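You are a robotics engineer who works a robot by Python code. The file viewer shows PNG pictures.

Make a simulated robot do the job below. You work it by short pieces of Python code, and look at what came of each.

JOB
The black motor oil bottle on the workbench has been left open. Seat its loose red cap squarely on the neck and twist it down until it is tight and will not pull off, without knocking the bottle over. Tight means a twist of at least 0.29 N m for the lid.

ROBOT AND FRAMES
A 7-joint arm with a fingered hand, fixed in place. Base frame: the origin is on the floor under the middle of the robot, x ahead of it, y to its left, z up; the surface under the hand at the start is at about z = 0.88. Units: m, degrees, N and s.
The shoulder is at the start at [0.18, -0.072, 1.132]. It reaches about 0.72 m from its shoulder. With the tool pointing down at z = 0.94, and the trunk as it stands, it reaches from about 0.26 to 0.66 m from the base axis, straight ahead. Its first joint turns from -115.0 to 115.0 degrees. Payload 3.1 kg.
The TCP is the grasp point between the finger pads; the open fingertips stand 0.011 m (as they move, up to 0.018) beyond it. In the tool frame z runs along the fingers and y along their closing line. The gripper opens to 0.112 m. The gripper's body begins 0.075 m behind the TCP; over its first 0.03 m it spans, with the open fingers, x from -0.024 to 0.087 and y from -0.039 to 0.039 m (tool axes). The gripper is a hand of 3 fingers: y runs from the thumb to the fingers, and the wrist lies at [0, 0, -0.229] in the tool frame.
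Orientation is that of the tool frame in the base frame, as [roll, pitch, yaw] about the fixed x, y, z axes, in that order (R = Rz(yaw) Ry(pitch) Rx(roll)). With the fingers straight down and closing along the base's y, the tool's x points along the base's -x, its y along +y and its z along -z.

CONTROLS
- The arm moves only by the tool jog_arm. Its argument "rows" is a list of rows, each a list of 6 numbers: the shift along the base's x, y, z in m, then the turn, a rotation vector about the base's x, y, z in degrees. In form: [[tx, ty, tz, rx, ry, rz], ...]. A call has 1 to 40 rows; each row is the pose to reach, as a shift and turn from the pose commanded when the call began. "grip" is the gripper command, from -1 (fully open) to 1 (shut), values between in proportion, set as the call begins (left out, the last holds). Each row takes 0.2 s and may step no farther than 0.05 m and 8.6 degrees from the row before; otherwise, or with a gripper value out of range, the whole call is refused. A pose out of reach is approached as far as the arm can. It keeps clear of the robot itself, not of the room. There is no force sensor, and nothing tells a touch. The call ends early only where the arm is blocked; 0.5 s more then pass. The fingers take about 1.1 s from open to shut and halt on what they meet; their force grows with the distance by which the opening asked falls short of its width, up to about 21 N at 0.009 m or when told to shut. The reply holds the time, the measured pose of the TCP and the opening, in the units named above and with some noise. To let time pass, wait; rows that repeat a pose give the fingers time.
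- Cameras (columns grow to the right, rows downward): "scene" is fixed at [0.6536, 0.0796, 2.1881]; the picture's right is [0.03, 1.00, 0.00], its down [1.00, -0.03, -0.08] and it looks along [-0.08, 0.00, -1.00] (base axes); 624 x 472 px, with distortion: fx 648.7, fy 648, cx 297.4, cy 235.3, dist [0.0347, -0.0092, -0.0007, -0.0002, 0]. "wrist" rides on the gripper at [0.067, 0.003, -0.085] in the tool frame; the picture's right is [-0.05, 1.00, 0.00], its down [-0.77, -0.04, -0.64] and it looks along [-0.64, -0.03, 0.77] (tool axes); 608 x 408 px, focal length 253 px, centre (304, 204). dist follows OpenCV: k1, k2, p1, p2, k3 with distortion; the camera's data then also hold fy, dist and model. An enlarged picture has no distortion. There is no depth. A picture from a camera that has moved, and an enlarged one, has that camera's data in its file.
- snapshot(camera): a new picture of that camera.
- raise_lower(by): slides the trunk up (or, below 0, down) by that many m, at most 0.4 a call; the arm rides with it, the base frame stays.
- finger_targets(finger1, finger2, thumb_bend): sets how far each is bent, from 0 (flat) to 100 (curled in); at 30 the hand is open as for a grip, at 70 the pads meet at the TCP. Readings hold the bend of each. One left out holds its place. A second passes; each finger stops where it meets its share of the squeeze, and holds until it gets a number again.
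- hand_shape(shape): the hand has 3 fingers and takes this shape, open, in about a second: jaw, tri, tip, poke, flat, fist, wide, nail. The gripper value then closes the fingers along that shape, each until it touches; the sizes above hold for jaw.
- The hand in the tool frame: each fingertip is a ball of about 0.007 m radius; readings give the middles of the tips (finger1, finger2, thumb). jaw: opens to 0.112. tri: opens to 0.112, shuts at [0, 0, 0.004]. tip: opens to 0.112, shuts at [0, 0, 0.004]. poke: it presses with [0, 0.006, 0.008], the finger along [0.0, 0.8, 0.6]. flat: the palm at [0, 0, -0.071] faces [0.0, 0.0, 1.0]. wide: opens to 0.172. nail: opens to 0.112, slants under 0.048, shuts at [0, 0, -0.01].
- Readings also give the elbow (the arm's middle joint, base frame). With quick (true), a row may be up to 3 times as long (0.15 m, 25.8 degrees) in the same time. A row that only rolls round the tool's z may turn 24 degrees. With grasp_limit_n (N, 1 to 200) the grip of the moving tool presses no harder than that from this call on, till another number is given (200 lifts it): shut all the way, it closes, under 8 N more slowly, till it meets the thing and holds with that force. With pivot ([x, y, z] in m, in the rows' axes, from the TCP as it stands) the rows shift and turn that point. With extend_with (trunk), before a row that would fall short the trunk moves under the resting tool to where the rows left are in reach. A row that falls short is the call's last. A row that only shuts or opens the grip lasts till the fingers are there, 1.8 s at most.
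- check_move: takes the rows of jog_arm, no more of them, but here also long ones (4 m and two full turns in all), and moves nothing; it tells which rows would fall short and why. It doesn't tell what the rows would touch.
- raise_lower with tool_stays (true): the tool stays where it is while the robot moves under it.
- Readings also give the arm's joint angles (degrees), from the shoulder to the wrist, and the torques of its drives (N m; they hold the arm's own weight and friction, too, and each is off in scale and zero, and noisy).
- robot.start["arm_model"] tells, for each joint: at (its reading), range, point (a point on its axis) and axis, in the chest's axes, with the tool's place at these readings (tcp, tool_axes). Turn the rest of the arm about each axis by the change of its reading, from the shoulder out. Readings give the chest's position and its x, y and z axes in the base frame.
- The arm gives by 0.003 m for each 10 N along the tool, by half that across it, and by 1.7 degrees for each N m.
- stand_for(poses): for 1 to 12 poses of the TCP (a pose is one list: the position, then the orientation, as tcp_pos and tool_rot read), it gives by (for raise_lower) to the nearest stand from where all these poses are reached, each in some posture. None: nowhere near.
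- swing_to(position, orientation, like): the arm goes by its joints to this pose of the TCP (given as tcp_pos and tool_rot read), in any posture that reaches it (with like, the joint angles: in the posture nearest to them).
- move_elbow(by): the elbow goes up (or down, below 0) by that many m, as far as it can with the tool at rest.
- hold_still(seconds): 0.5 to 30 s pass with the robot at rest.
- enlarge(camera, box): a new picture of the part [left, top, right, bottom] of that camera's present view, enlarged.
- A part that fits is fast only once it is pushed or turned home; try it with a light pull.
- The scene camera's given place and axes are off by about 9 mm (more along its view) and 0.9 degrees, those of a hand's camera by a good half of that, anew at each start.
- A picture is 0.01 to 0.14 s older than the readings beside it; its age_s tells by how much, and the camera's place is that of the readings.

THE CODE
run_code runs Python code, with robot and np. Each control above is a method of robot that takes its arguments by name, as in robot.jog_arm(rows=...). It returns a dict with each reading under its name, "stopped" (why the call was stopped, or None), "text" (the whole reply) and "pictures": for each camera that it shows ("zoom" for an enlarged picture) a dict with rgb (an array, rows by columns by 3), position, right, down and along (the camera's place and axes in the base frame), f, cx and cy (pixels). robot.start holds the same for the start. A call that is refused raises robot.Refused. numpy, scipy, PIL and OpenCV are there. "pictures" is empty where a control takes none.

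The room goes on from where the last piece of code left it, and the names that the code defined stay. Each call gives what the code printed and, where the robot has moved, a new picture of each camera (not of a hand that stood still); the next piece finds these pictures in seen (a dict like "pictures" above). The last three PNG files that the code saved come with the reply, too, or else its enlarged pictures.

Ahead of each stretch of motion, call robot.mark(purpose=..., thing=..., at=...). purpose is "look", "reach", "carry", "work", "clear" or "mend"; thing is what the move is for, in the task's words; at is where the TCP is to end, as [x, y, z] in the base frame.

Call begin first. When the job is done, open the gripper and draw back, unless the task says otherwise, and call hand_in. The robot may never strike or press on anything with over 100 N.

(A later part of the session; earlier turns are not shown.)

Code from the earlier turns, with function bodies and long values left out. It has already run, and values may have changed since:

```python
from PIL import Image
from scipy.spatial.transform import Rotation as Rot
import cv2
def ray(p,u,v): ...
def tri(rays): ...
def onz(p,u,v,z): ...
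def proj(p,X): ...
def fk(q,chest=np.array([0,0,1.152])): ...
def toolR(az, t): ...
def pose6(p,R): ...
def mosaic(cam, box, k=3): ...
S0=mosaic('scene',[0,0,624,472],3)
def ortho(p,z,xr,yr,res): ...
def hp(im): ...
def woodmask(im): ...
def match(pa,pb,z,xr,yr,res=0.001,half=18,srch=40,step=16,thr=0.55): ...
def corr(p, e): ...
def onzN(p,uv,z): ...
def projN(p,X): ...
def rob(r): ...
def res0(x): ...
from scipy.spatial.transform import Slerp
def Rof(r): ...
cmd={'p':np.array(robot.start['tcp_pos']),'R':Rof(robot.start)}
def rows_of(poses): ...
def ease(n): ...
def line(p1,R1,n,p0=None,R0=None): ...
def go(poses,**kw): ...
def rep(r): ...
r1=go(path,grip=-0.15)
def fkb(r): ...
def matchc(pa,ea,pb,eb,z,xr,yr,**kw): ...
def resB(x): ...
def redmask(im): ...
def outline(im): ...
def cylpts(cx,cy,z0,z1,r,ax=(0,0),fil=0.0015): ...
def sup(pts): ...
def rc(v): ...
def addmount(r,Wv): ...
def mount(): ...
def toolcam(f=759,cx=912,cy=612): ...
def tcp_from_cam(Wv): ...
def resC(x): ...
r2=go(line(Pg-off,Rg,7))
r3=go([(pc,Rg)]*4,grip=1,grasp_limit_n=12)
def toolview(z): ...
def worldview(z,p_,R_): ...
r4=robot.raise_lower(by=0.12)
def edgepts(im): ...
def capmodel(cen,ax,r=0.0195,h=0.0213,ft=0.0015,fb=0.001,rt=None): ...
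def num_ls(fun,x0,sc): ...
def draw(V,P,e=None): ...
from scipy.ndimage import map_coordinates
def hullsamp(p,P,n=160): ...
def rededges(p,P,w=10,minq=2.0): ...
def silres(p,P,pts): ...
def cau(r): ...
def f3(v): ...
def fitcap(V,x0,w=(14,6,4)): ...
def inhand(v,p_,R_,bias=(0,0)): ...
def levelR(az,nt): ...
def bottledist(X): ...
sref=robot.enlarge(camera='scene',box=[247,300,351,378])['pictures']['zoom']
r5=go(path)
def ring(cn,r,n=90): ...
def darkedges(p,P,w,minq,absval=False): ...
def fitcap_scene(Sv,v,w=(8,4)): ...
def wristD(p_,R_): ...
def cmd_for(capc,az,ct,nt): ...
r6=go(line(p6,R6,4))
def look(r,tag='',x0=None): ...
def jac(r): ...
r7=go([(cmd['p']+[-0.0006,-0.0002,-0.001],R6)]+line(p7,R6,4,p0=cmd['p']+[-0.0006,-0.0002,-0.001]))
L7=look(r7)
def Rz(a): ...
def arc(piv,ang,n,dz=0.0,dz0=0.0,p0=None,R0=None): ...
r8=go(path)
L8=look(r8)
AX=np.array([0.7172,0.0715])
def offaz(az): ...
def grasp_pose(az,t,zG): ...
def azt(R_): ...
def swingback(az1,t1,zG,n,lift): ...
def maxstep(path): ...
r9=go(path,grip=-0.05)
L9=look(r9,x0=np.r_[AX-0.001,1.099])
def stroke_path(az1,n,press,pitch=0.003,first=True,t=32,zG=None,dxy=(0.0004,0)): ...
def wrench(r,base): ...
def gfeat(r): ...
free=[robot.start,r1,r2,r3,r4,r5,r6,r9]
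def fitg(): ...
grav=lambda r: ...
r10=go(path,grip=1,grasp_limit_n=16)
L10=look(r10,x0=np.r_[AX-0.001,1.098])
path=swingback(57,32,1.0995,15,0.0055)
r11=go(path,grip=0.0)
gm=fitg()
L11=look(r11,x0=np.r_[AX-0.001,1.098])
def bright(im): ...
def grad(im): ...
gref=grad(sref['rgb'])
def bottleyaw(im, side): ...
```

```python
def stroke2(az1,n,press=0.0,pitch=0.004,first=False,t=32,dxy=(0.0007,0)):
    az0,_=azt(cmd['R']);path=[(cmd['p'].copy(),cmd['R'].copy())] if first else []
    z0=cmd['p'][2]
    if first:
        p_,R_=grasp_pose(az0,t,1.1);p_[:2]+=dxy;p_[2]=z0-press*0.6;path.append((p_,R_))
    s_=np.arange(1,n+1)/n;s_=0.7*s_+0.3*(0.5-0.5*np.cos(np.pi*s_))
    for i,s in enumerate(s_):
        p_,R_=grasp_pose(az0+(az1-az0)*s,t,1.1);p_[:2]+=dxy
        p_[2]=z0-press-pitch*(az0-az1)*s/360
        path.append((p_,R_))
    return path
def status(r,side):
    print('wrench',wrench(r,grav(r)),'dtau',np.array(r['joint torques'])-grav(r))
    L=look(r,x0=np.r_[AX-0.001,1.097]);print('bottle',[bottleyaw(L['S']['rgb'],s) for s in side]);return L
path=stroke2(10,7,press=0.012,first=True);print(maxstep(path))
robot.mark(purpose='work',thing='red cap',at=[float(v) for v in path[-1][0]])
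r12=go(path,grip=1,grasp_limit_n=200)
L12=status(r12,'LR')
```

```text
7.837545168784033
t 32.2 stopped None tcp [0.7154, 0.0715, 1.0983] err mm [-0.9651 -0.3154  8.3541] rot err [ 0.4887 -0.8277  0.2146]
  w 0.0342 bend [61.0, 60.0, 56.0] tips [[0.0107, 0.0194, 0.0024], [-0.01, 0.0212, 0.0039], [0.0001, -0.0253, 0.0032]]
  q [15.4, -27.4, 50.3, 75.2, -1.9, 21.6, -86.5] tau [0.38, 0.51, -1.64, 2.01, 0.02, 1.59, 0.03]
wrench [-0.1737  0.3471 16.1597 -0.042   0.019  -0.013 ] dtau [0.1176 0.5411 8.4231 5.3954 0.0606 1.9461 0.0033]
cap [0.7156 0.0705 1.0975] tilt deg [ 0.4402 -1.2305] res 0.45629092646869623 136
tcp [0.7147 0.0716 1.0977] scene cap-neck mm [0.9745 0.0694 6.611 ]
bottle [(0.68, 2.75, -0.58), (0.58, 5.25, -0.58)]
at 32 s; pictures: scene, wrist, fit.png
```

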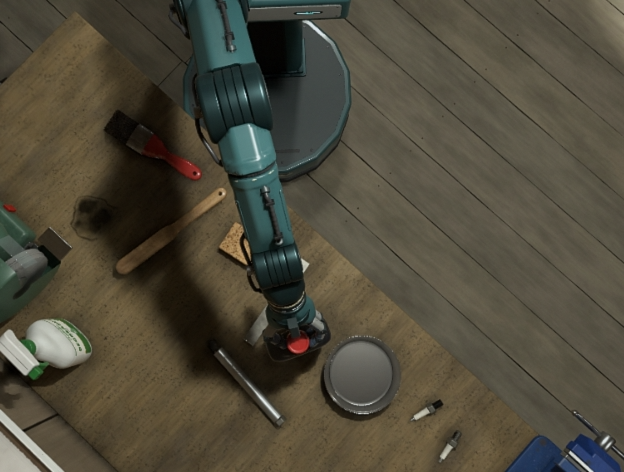

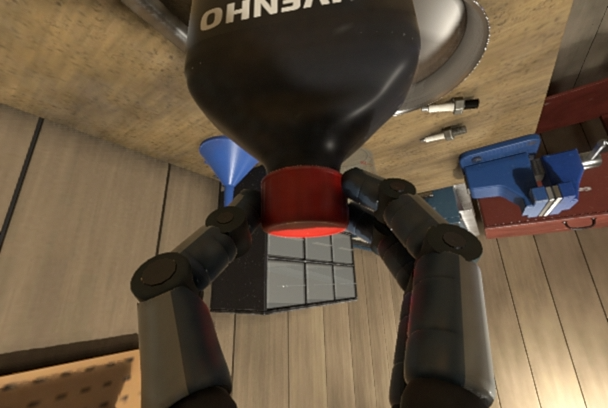

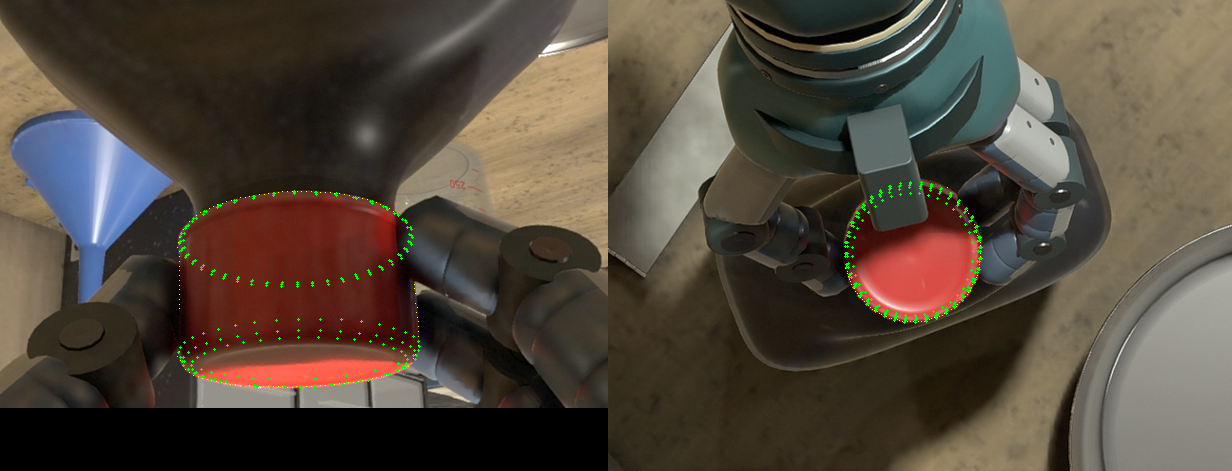

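```python
robot.mark(purpose='work',thing='red cap',at=[float(v) for v in grasp_pose(-47,32,1.095)[0]])
r13=go(stroke2(-18,4))
L13=status(r13,'LR')
mz=(r13['joint torques'][6]-grav(r13)[6])/0.85;print('Mz from J7',mz)
```

```text
t 33.3 stopped None tcp [0.7144, 0.0729, 1.0973] err mm [-2.1055  0.0727  7.6652] rot err [ 0.2487 -0.6058  0.4668]
  w 0.0342 bend [61.0, 60.0, 56.0] tips [[0.0107, 0.0194, 0.0024], [-0.01, 0.0212, 0.0039], [0.0001, -0.0253, 0.0032]]
  q [-2.5, -11.7, 50.9, 73.7, -32.7, 31.0, -33.3] tau [0.51, 0.76, -1.87, 1.4, 0.58, 1.1, 0.05]
wrench [ 0.1251  0.7604 15.3769  0.0531 -0.0387  0.071 ] dtau [0.2459 0.7909 8.2055 4.7516 0.7554 1.3078 0.0232]
cap [0.7182 0.0702 1.096 ] tilt deg [-2.2917 -3.2988] res 0.6978067484039656 123
tcp [0.7146 0.0733 1.097 ] scene cap-neck mm [ 0.6599 -0.2007  5.045 ]
bottle [(0.71, 3.75, -0.58), (0.11, 9.75, -1.16)]
Mz from J7 0.02732324808110471
at 33 s; pictures: scene, wrist, fit.png
```

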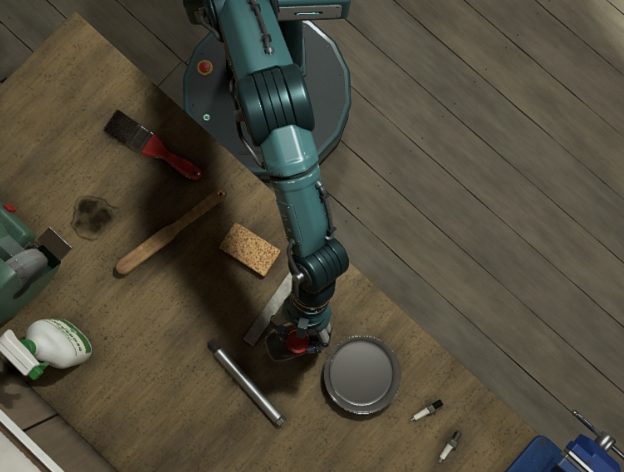

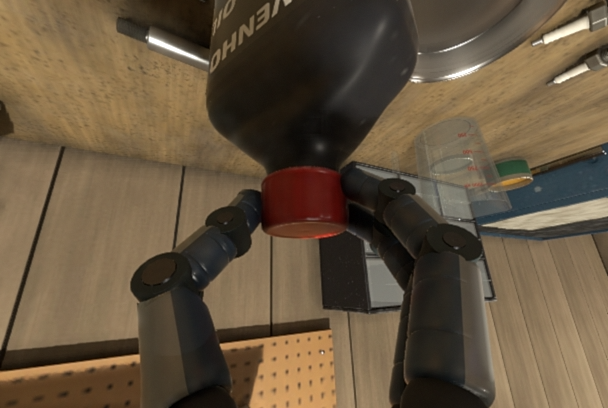

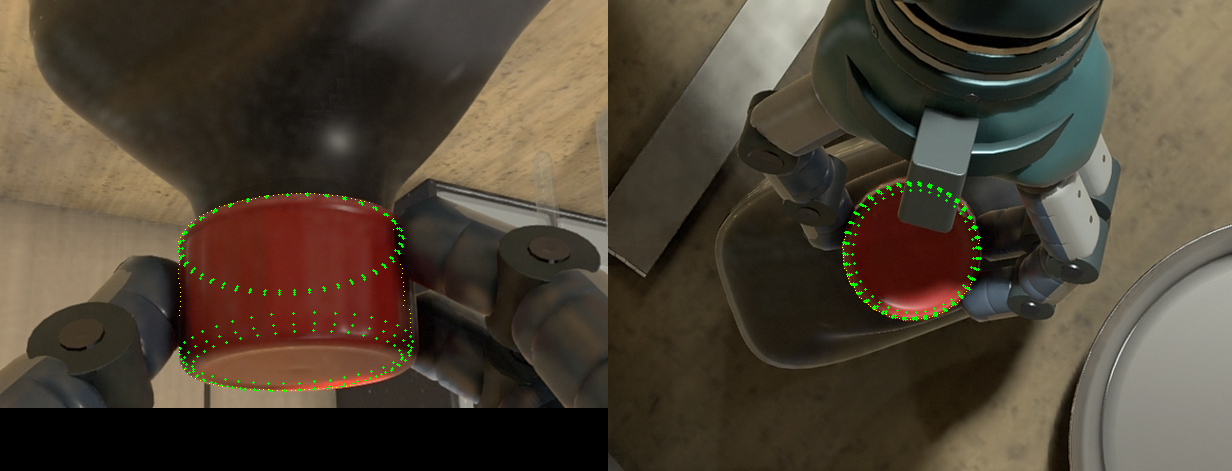

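```python
r14=go(stroke2(-47,4))
L14=status(r14,'L')
mz=(r14['joint torques'][6]-grav(r14)[6])/0.85;print('Mz from J7',mz)
```

```text
t 34.4 stopped None tcp [0.7167, 0.0733, 1.0956] err mm [-0.3351 -0.3565  6.2874] rot err [ 0.3154 -0.6323  0.3251]
  w 0.0346 bend [61.0, 60.0, 56.0] tips [[0.0107, 0.0194, 0.0024], [-0.01, 0.0212, 0.0039], [0.0001, -0.0253, 0.0032]]
  q [-12.4, -4.1, 64.9, 45.7, -33.7, 57.7, -11.3] tau [0.73, 1.01, -3.52, 0.77, 1.05, 0.6, 0.3]
wrench [ 0.0052  0.7822 14.4567  0.0805  0.0191  0.3462] dtau [0.4649 1.0408 7.4776 4.2009 1.3536 0.6965 0.2728]
cap [0.7158 0.0712 1.0964] tilt deg [-0.9754 -0.9404] res 0.5008519764516405 143
tcp [0.7161 0.0732 1.0959] scene cap-neck mm [0.0867 0.0281 5.4821]
bottle [(0.65, 13.25, 0.0)]
Mz from J7 0.3208835401190759
at 34 s; pictures: scene, wrist, fit.png
```

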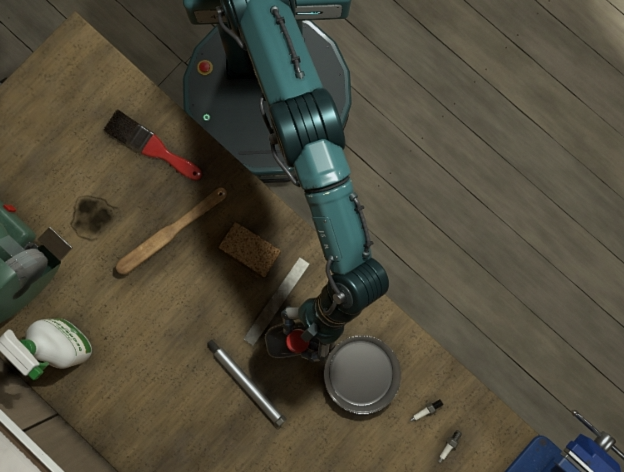

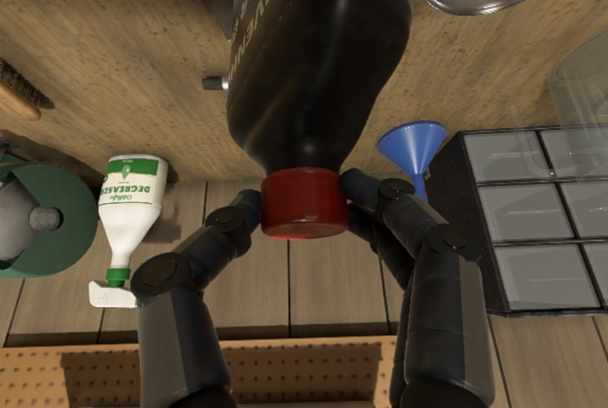

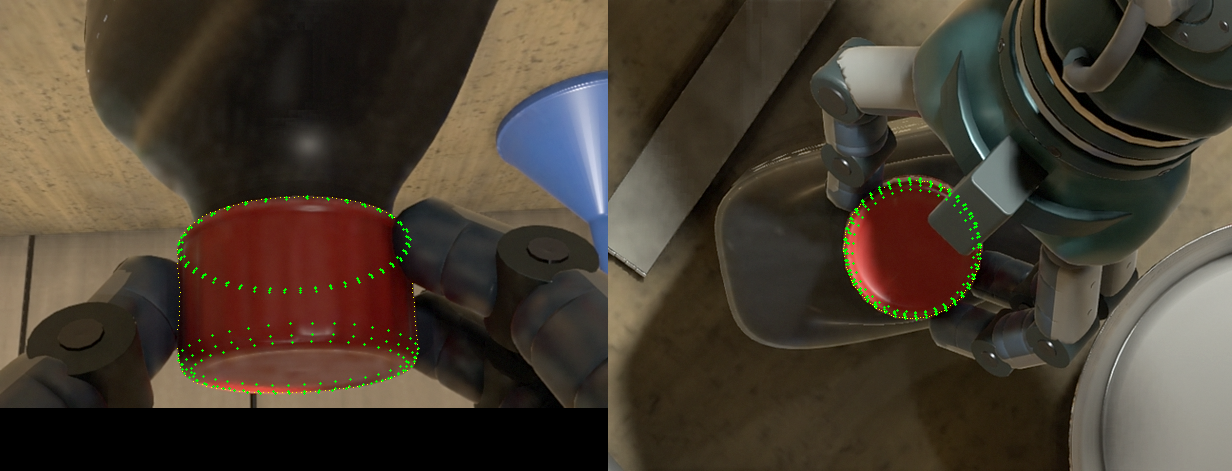

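```python
path=swingback(-12,24,1.0995,6,0.0085)
path.insert(0,(cmd['p']+[0,0,0.005],cmd['R']))
print(maxstep(path),wristD(*path[-1]),wristD(*grasp_pose(-30,24,1.095)))
robot.mark(purpose='reach',thing='red cap',at=[float(v) for v in path[-1][0]])
r15=go(path,grip=0.03)
free.append(r15);gm=fitg()
L15=status(r15,'LR')
```

```text
7.03072665621769 (np.float64(0.5706770653281106), np.float64(1.3118993189019046)) (np.float64(0.5861186893062592), np.float64(1.3073993189019046))
t 36.5 stopped None tcp [0.7149, 0.0726, 1.1037] err mm [-1.2603  0.0749  1.0026] rot err [ 0.0475 -0.2146 -0.0592]
  w 0.0542 bend [51.0, 51.0, 51.0] tips [[0.01, 0.0346, 0.0044], [-0.0106, 0.0337, 0.0054], [0.0002, -0.0346, 0.0036]]
  q [-0.3, -11.7, 53.9, 61.4, -13.8, 43.0, -57.7] tau [-0.04, 0.53, -10.13, -3.73, -0.19, -0.17, 0.07]
wrench [-0.1666  0.1222 -0.1059  0.0597 -0.025   0.0707] dtau [-0.2731  0.5052  0.2312 -0.2562 -0.063   0.049   0.0391]
cap [0.7158 0.0708 1.0982] tilt deg [-0.5608 -1.6704] res 0.3960801525977232 160
tcp [0.7151 0.0724 1.1038] scene cap-neck mm [-0.0282 -0.3196  7.229 ]
bottle [(0.59, 14.25, 0.0), (0.06, 15.25, -1.16)]
at 36 s; pictures: scene, wrist, fit.png
```

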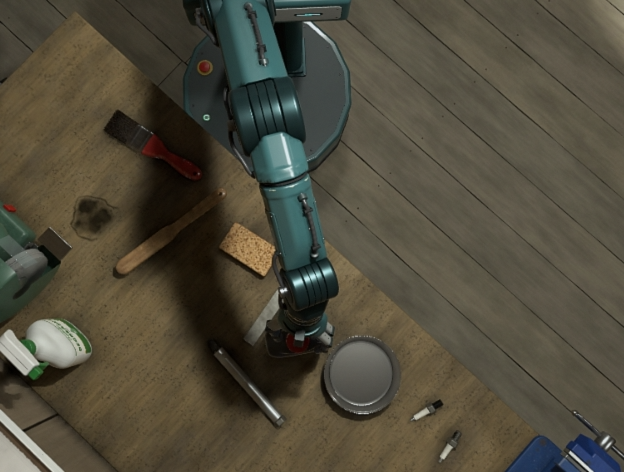

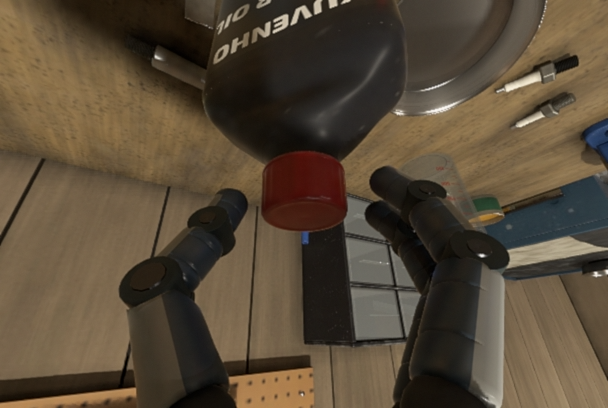

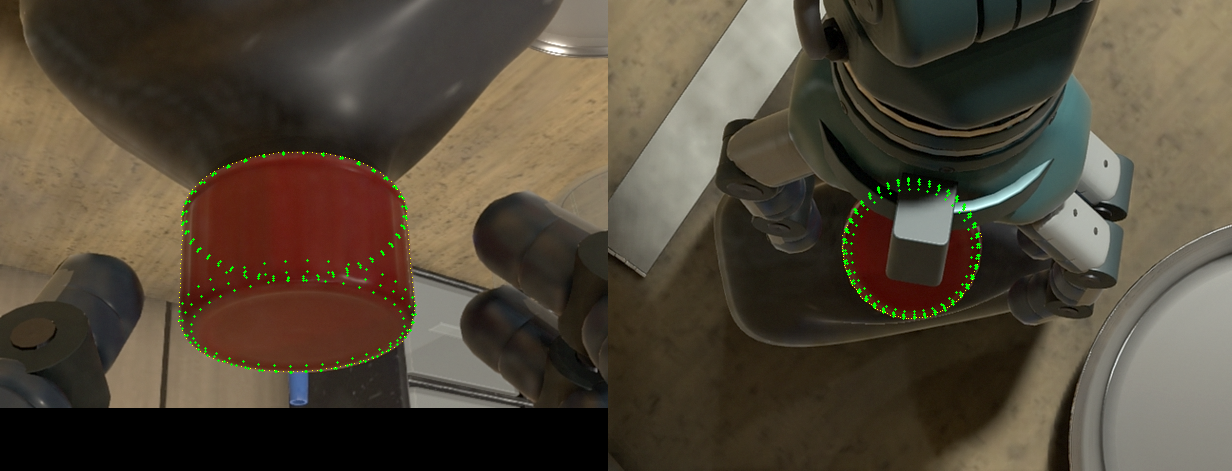

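```python
p0=cmd['p'].copy();R0=cmd['R'].copy()
dxy=(0.0005,-0.0008)
robot.mark(purpose='work',thing='red cap',at=[float(v) for v in p0-[0,0,0.004]])
path=[(p0,R0)]+[(p0+[dxy[0],dxy[1],-d],R0) for d in (0.0005,0.003,0.008,0.013,0.015)]
r16=go(path,grip=1)
w16=wrench(r16,grav(r16));print('wrench',w16,np.array(r16['joint torques'])-grav(r16))
L16=look(r16,x0=np.r_[AX-0.001,1.097]);print(bottleyaw(L16['S']['rgb'],'L'))
if w16[2]>19 and L16['P'][2]-L16['v'][2]>0:
    r17=go(stroke2(-23,4,t=24,dxy=dxy))
    L17=status(r17,'L');print('Mz from J7',(r17['joint torques'][6]-grav(r17)[6])/0.914)
```

```text
t 39.2 stopped None tcp [0.7139, 0.071, 1.0989] err mm [-2.7603 -0.7251 11.2026] rot err [ 0.3242 -1.0922  0.0488]
  w 0.0333 bend [60.0, 60.0, 57.0] tips [[0.0103, 0.0203, 0.0045], [-0.0102, 0.0207, 0.004], [-0.0003, -0.0247, 0.0034]]
  q [-0.3, -11.6, 54.9, 61.4, -14.4, 41.4, -57.1] tau [-1.28, -0.9, 2.37, 3.89, 0.89, 1.82, 0.08]
wrench [ 0.6496 -1.7756 24.0714  0.0907 -0.0201  0.0916] [-1.5131 -0.9248 12.7933  7.3577  1.0176  2.045   0.0489]
cap [0.7146 0.0705 1.0968] tilt deg [-0.3833 -1.8319] res 0.482175725823629 138
tcp [0.7146 0.071  1.0997] scene cap-neck mm [-0.5281 -0.387   5.8818]
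(0.56, 15.25, 0.0)
t 40.3 stopped None tcp [0.7138, 0.0716, 1.0993] err mm [-2.9729 -0.4312 11.7248] rot err [-0.0639 -0.6238  0.5823]
  w 0.034 bend [61.0, 60.0, 57.0] tips [[0.0099, 0.0193, 0.0034], [-0.0097, 0.0217, 0.0027], [0.0001, -0.0247, 0.0027]]
  q [-4.2, -8.5, 57.3, 56.7, -18.8, 46.8, -44.3] tau [-1.05, -0.51, 1.98, 3.57, 1.28, 1.61, 0.35]
wrench [ 0.7944 -1.6665 23.546   0.134  -0.0147  0.4042] dtau [-1.2835 -0.5348 12.5623  7.0423  1.4467  1.7978  0.319 ]
cap [0.7141 0.0708 1.0966] tilt deg [-0.3814 -1.4569] res 0.48089832019854434 134
tcp [0.7139 0.0718 1.0985] scene cap-neck mm [-0.7761 -0.4408  5.645 ]
bottle [(0.64, 16.5, 0.0)]
Mz from J7 0.3490250453075351
at 40 s; pictures: scene, wrist, fit.png
```

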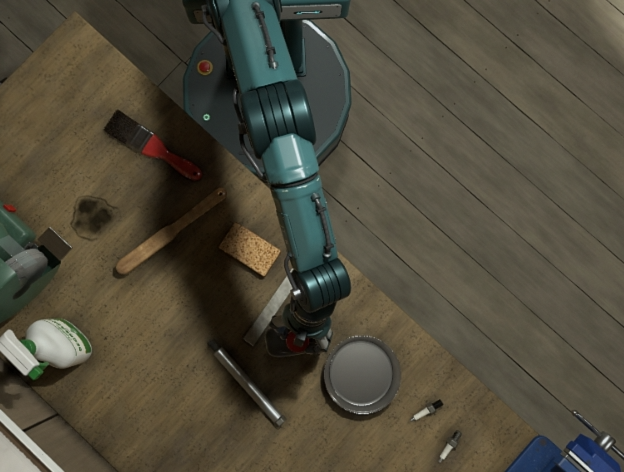

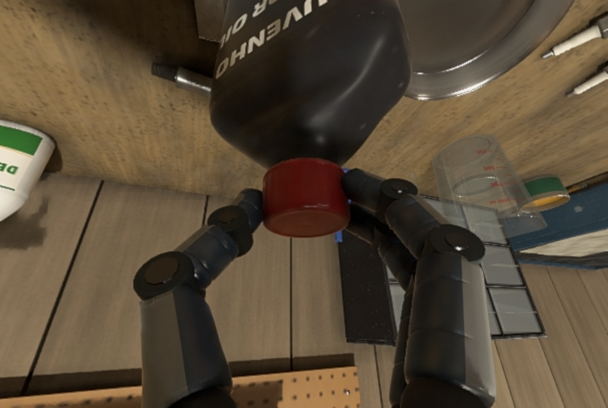

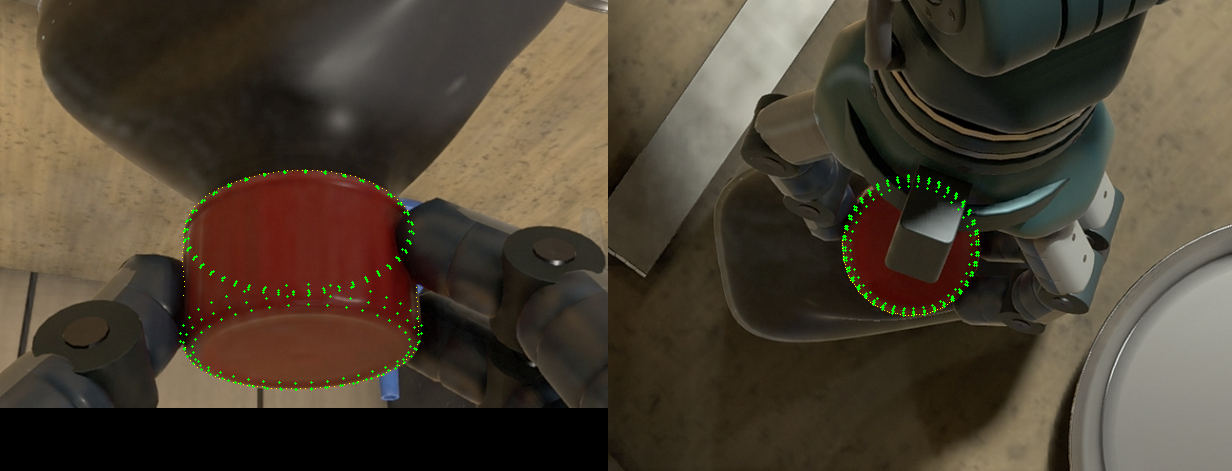

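```python
r18=go(stroke2(-31,3,press=0.0015,t=24,dxy=dxy))
L18=status(r18,'L');print('Mz from J7',(r18['joint torques'][6]-grav(r18)[6])/0.914)
Image.fromarray(np.hstack([bright(L['V']['rgb']) for L in (L16,L17,L18)])).save('cmp.png')
```

```text
t 41.2 stopped None tcp [0.7134, 0.073, 1.099] err mm [-3.4798  0.7668 13.0137] rot err [-0.0672 -1.0063  0.9069]
  w 0.034 bend [61.0, 60.0, 57.0] tips [[0.0099, 0.0193, 0.0034], [-0.0097, 0.0217, 0.0027], [0.0001, -0.0247, 0.0027]]
  q [-6.8, -6.5, 59.8, 51.9, -21.3, 51.4, -35.5] tau [-0.47, 0.27, 1.26, 2.83, 1.26, 1.11, 0.41]
wrench [-0.7762 -0.877  22.8643  0.1379  0.0264  0.4612] dtau [-0.7038  0.2451 11.9965  6.3099  1.4556  1.2727  0.3788]
cap [0.7139 0.0719 1.0976] tilt deg [-0.7274 -1.8354] res 0.4328717872743058 133
tcp [0.7138 0.0731 1.0993] scene cap-neck mm [-2.0192  0.4859  6.7151]
bottle [(0.41, 23.5, 1.16)]
Mz from J7 0.4144925314558943
at 41 s; pictures: scene, wrist, fit.png, cmp.png
```

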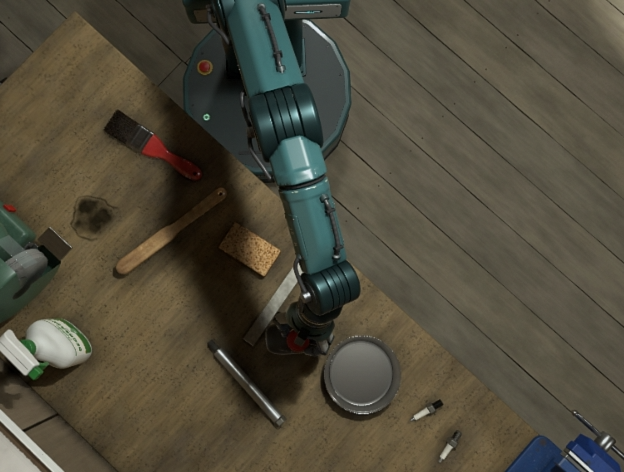

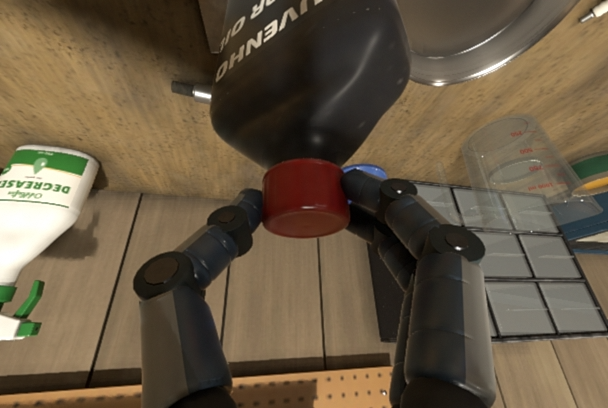

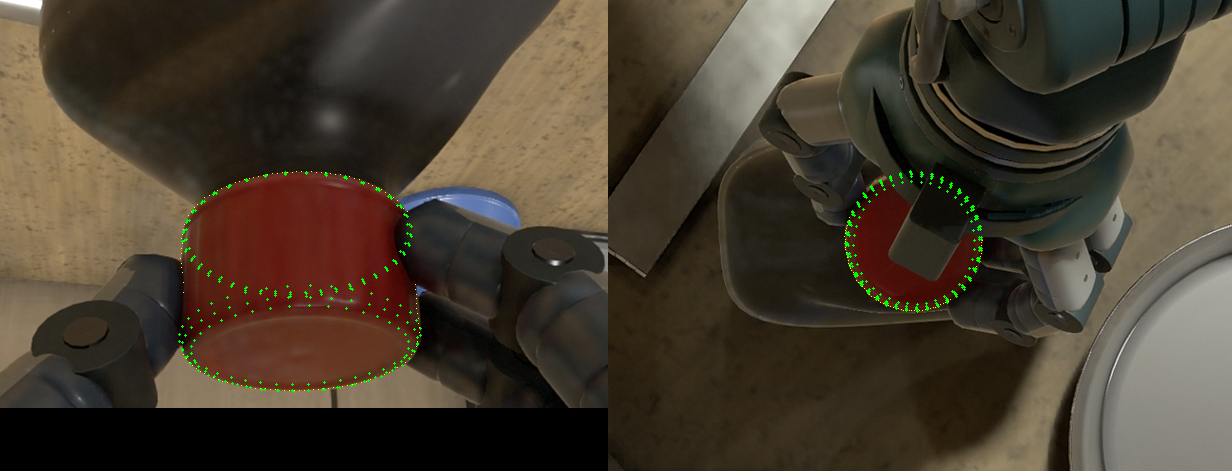

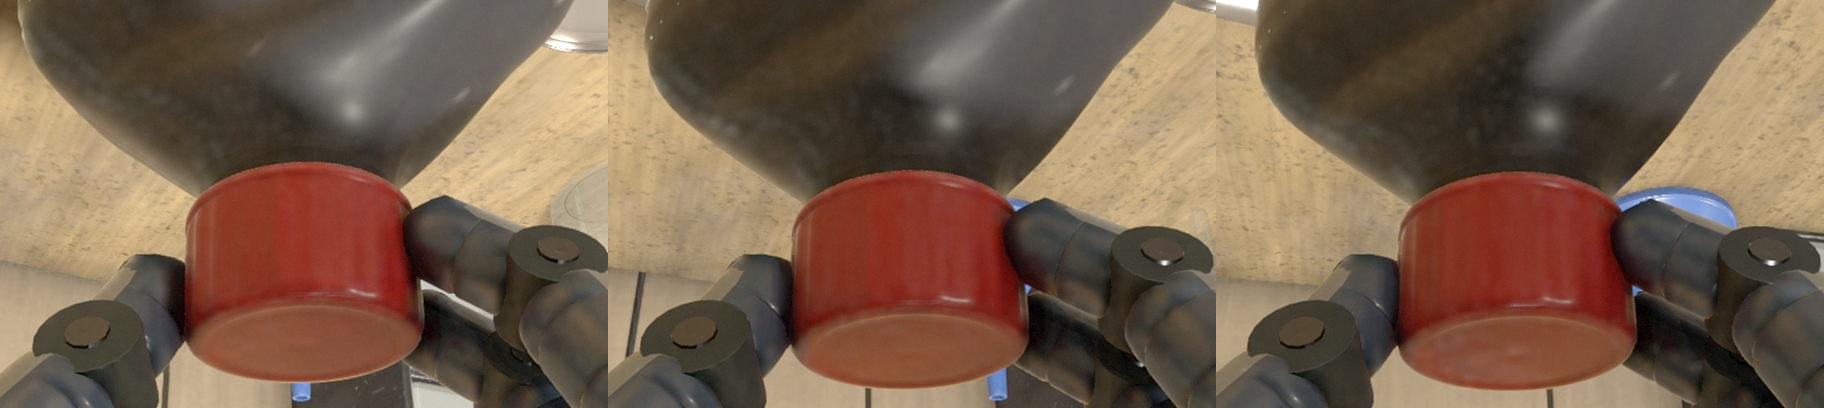

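```python
piv=cmd['p']+0.0035*cmd['R'][:,2]
pu,Ru=piv+Rz(3)@(cmd['p']-piv),Rz(3)@cmd['R']
path=[(pu+[0,0,0.001],Ru)]+[(pu+np.array([-0.001,0.0003,0.016])*s,Ru) for s in (0.3,0.62,0.88,1.0)]
robot.mark(purpose='work',thing='red cap',at=[float(v) for v in path[-1][0]])
r19=go(path)
L19=status(r19,'L')
```

```text
t 43.4 stopped None tcp [0.7159, 0.0721, 1.1022] err mm [ 0.0569 -0.3683  0.2137] rot err [ 0.0471  0.0882 -0.2   ]
  w 0.0334 bend [60.0, 59.0, 58.0] tips [[0.0101, 0.0224, 0.0038], [-0.01, 0.0219, 0.0043], [0.0001, -0.0247, 0.0027]]
  q [-6.0, -6.9, 58.0, 53.3, -19.8, 51.7, -38.8] tau [0.74, 0.33, -14.08, -5.04, -0.68, -0.49, 0.04]
wrench [ 0.0628  0.7169 -6.2287  0.0163  0.0285  0.0079] dtau [ 0.5063  0.3052 -3.4461 -1.5587 -0.4946 -0.325   0.0092]
cap [0.7162 0.0711 1.0976] tilt deg [-0.1725 -1.139 ] res 0.3400051061993224 139
tcp [0.7156 0.0719 1.1022] scene cap-neck mm [-0.0056 -0.2936  6.6827]
bottle [(0.56, 24.0, 0.58)]
at 43 s; pictures: scene, wrist, fit.png
```

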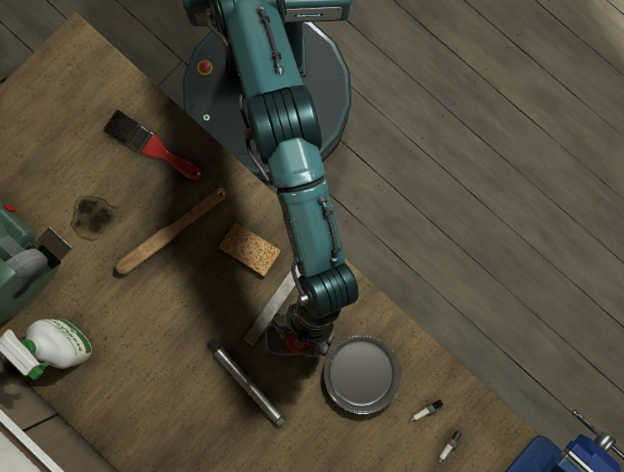

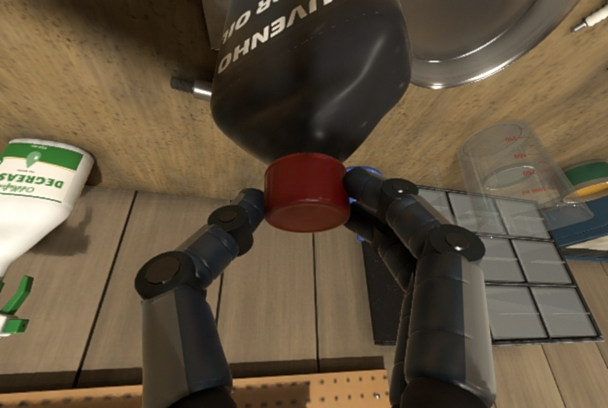

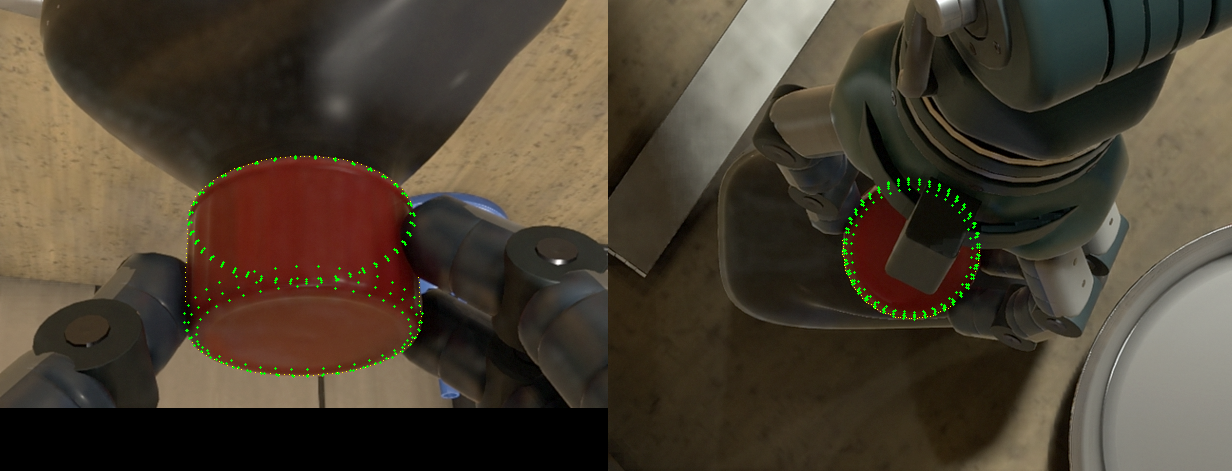

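```python
p0=cmd['p'].copy();R0=cmd['R'].copy()
pe=p0+np.array([-0.14,0.03,0.12]);Re=toolR(-15,18)
B=[p0,p0-0.06*R0[:,2],pe+[0.05,-0.01,-0.02],pe]
sl=Slerp([0,1],Rot.from_matrix([R0,Re]))
path=[(p0,R0)]+[((1-s)**3*B[0]+3*(1-s)**2*s*B[1]+3*(1-s)*s*s*B[2]+s**3*B[3],sl(min(1,s)).as_matrix()) for s in ease(8)]
print(robot.check_move(rows=rows_of(path))['text'])
robot.mark(purpose='clear',thing='red cap',at=[float(v) for v in pe])
r20=go(path,grip=-1)
sz=robot.enlarge(camera='scene',box=[247,300,351,378])['pictures']['zoom']
print([bottleyaw(sz['rgb'],s) for s in 'LR'])
V=worldview(dict(robot.snapshot(camera='wrist')['pictures']['wrist']),np.array(r20['tcp_pos']),Rof(r20))
u,v=proj(V,np.r_[AX,1.09]);print(u,v)
wz=robot.enlarge(camera='wrist',box=[int(u-51),int(v-40),int(u+51),int(v+28)])['pictures']['zoom']
VZ=worldview(wz,np.array(r20['tcp_pos']),Rof(r20));vf,ef=fitcap(VZ,np.r_[AX,1.097])
Image.fromarray(np.hstack([sref['rgb'],sz['rgb']])).save('end_scene.png');Image.fromarray(bright(wz['rgb'])).save('end_wrist.png')
Send=mosaic('scene',[0,0,624,472],2)
Image.fromarray(np.hstack([cv2.resize(S0['rgb'],(936,708),interpolation=cv2.INTER_AREA),cv2.resize(Send['rgb'],(936,708),interpolation=cv2.INTER_AREA)])).save('before_after.png')
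```

```text
every row is in reach
fingertips at the last pose, as now bent (base frame): [[0.573, 0.125, 1.216], [0.591, 0.12, 1.222], [0.569, 0.077, 1.22]]
t 47.5 stopped None tcp [0.5754, 0.1013, 1.2222] err mm [-0.4431 -1.1683  0.2137] rot err [ 0.0261  0.0965 -0.3   ]
  w 0.1116 bend [30.0, 30.0, 30.0] tips [[0.01, 0.0623, 0.0051], [-0.0098, 0.0619, 0.0035], [0.0001, -0.0644, 0.0039]]
  q [1.9, -23.8, 17.5, 92.0, -12.8, 56.5, -47.0] tau [-0.01, 0.01, -6.91, -3.49, -0.17, -0.17, 0.04]
[(0.31, 25.25, 1.16), (0.49, 23.0, 0.58)]
315.03174822210224 176.6726672347826
cap [0.7117 0.0724 1.0994] tilt deg [-0.6357 -1.3767] res 0.503236693575677 160
at 47 s; pictures: scene, wrist, end_scene.png, end_wrist.png, before_after.png
```

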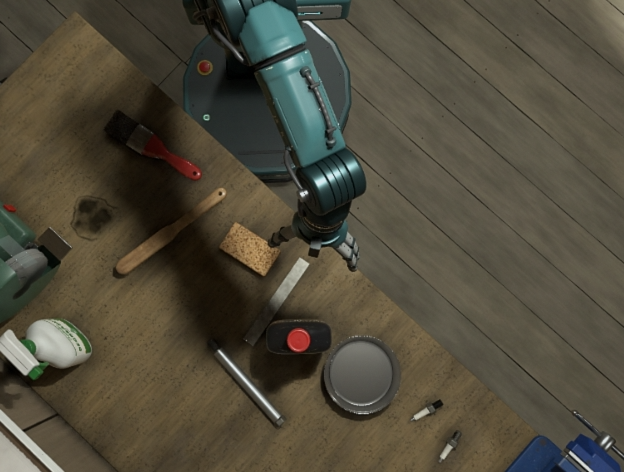

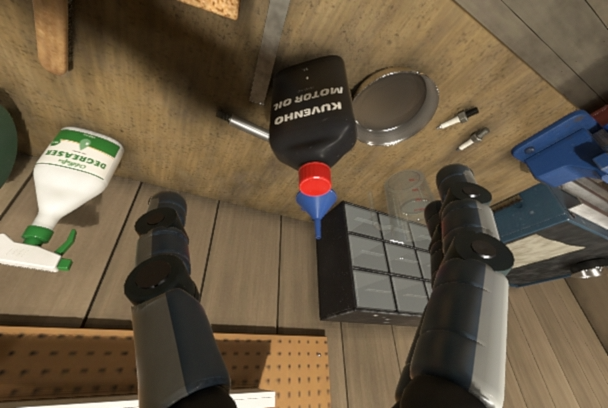

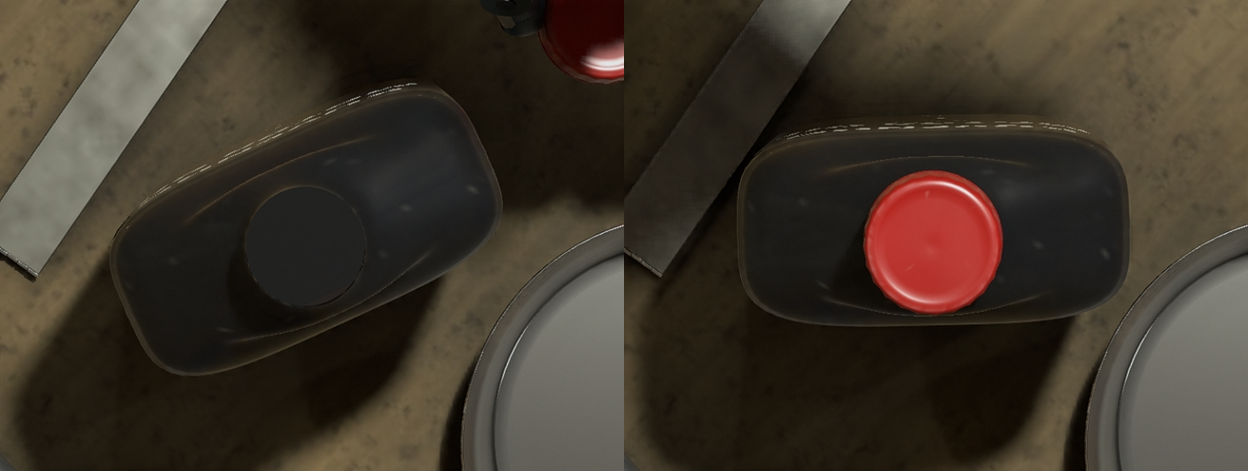

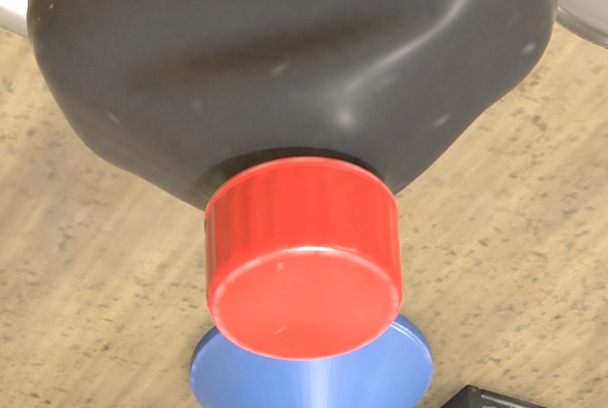

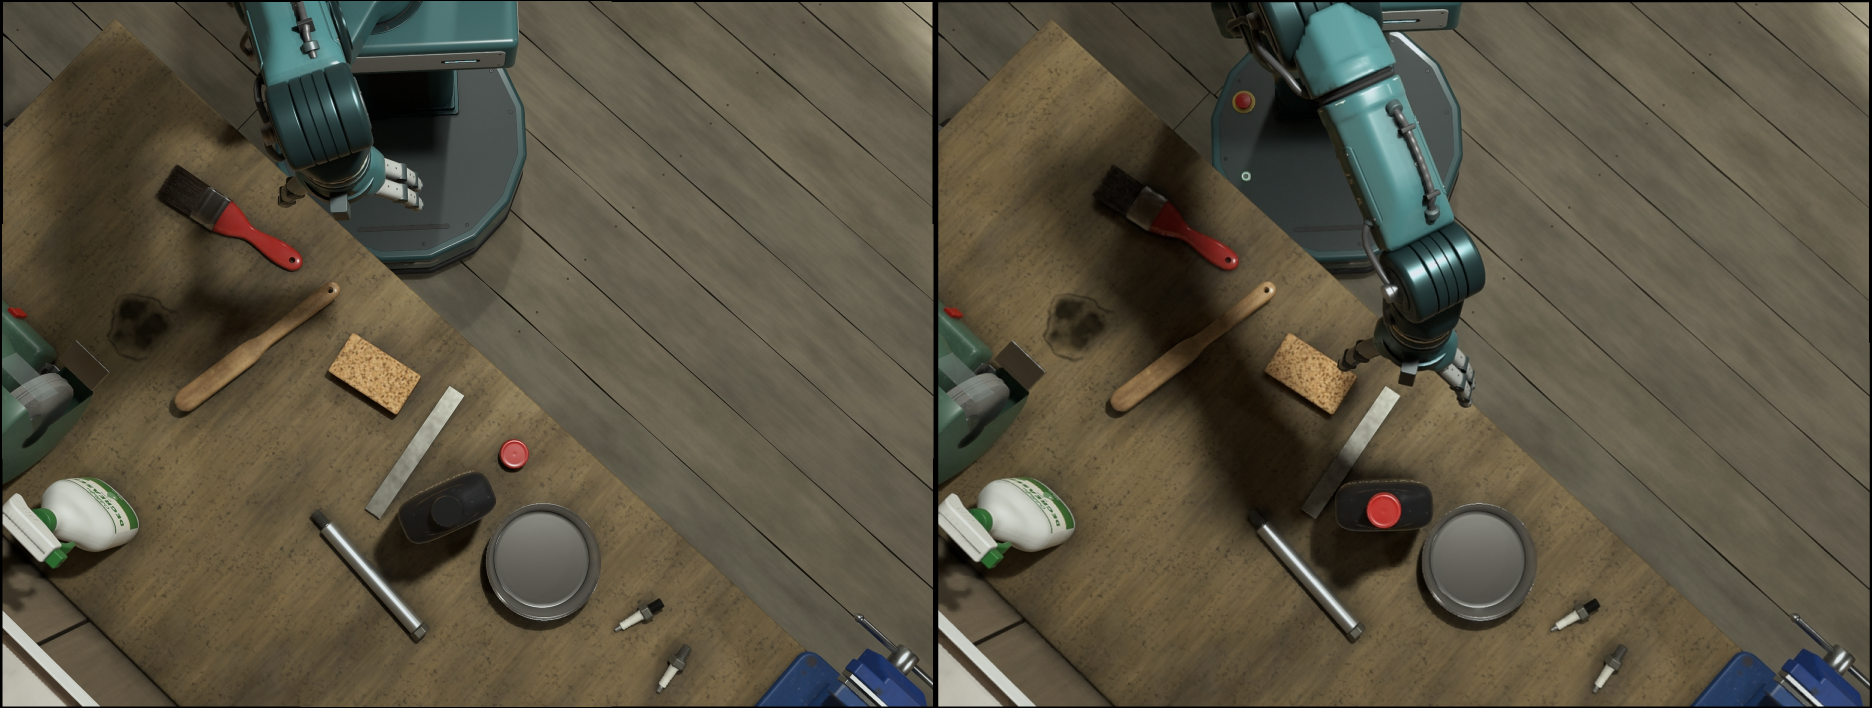

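Request:
hand_in()

```text
Handed in.
```

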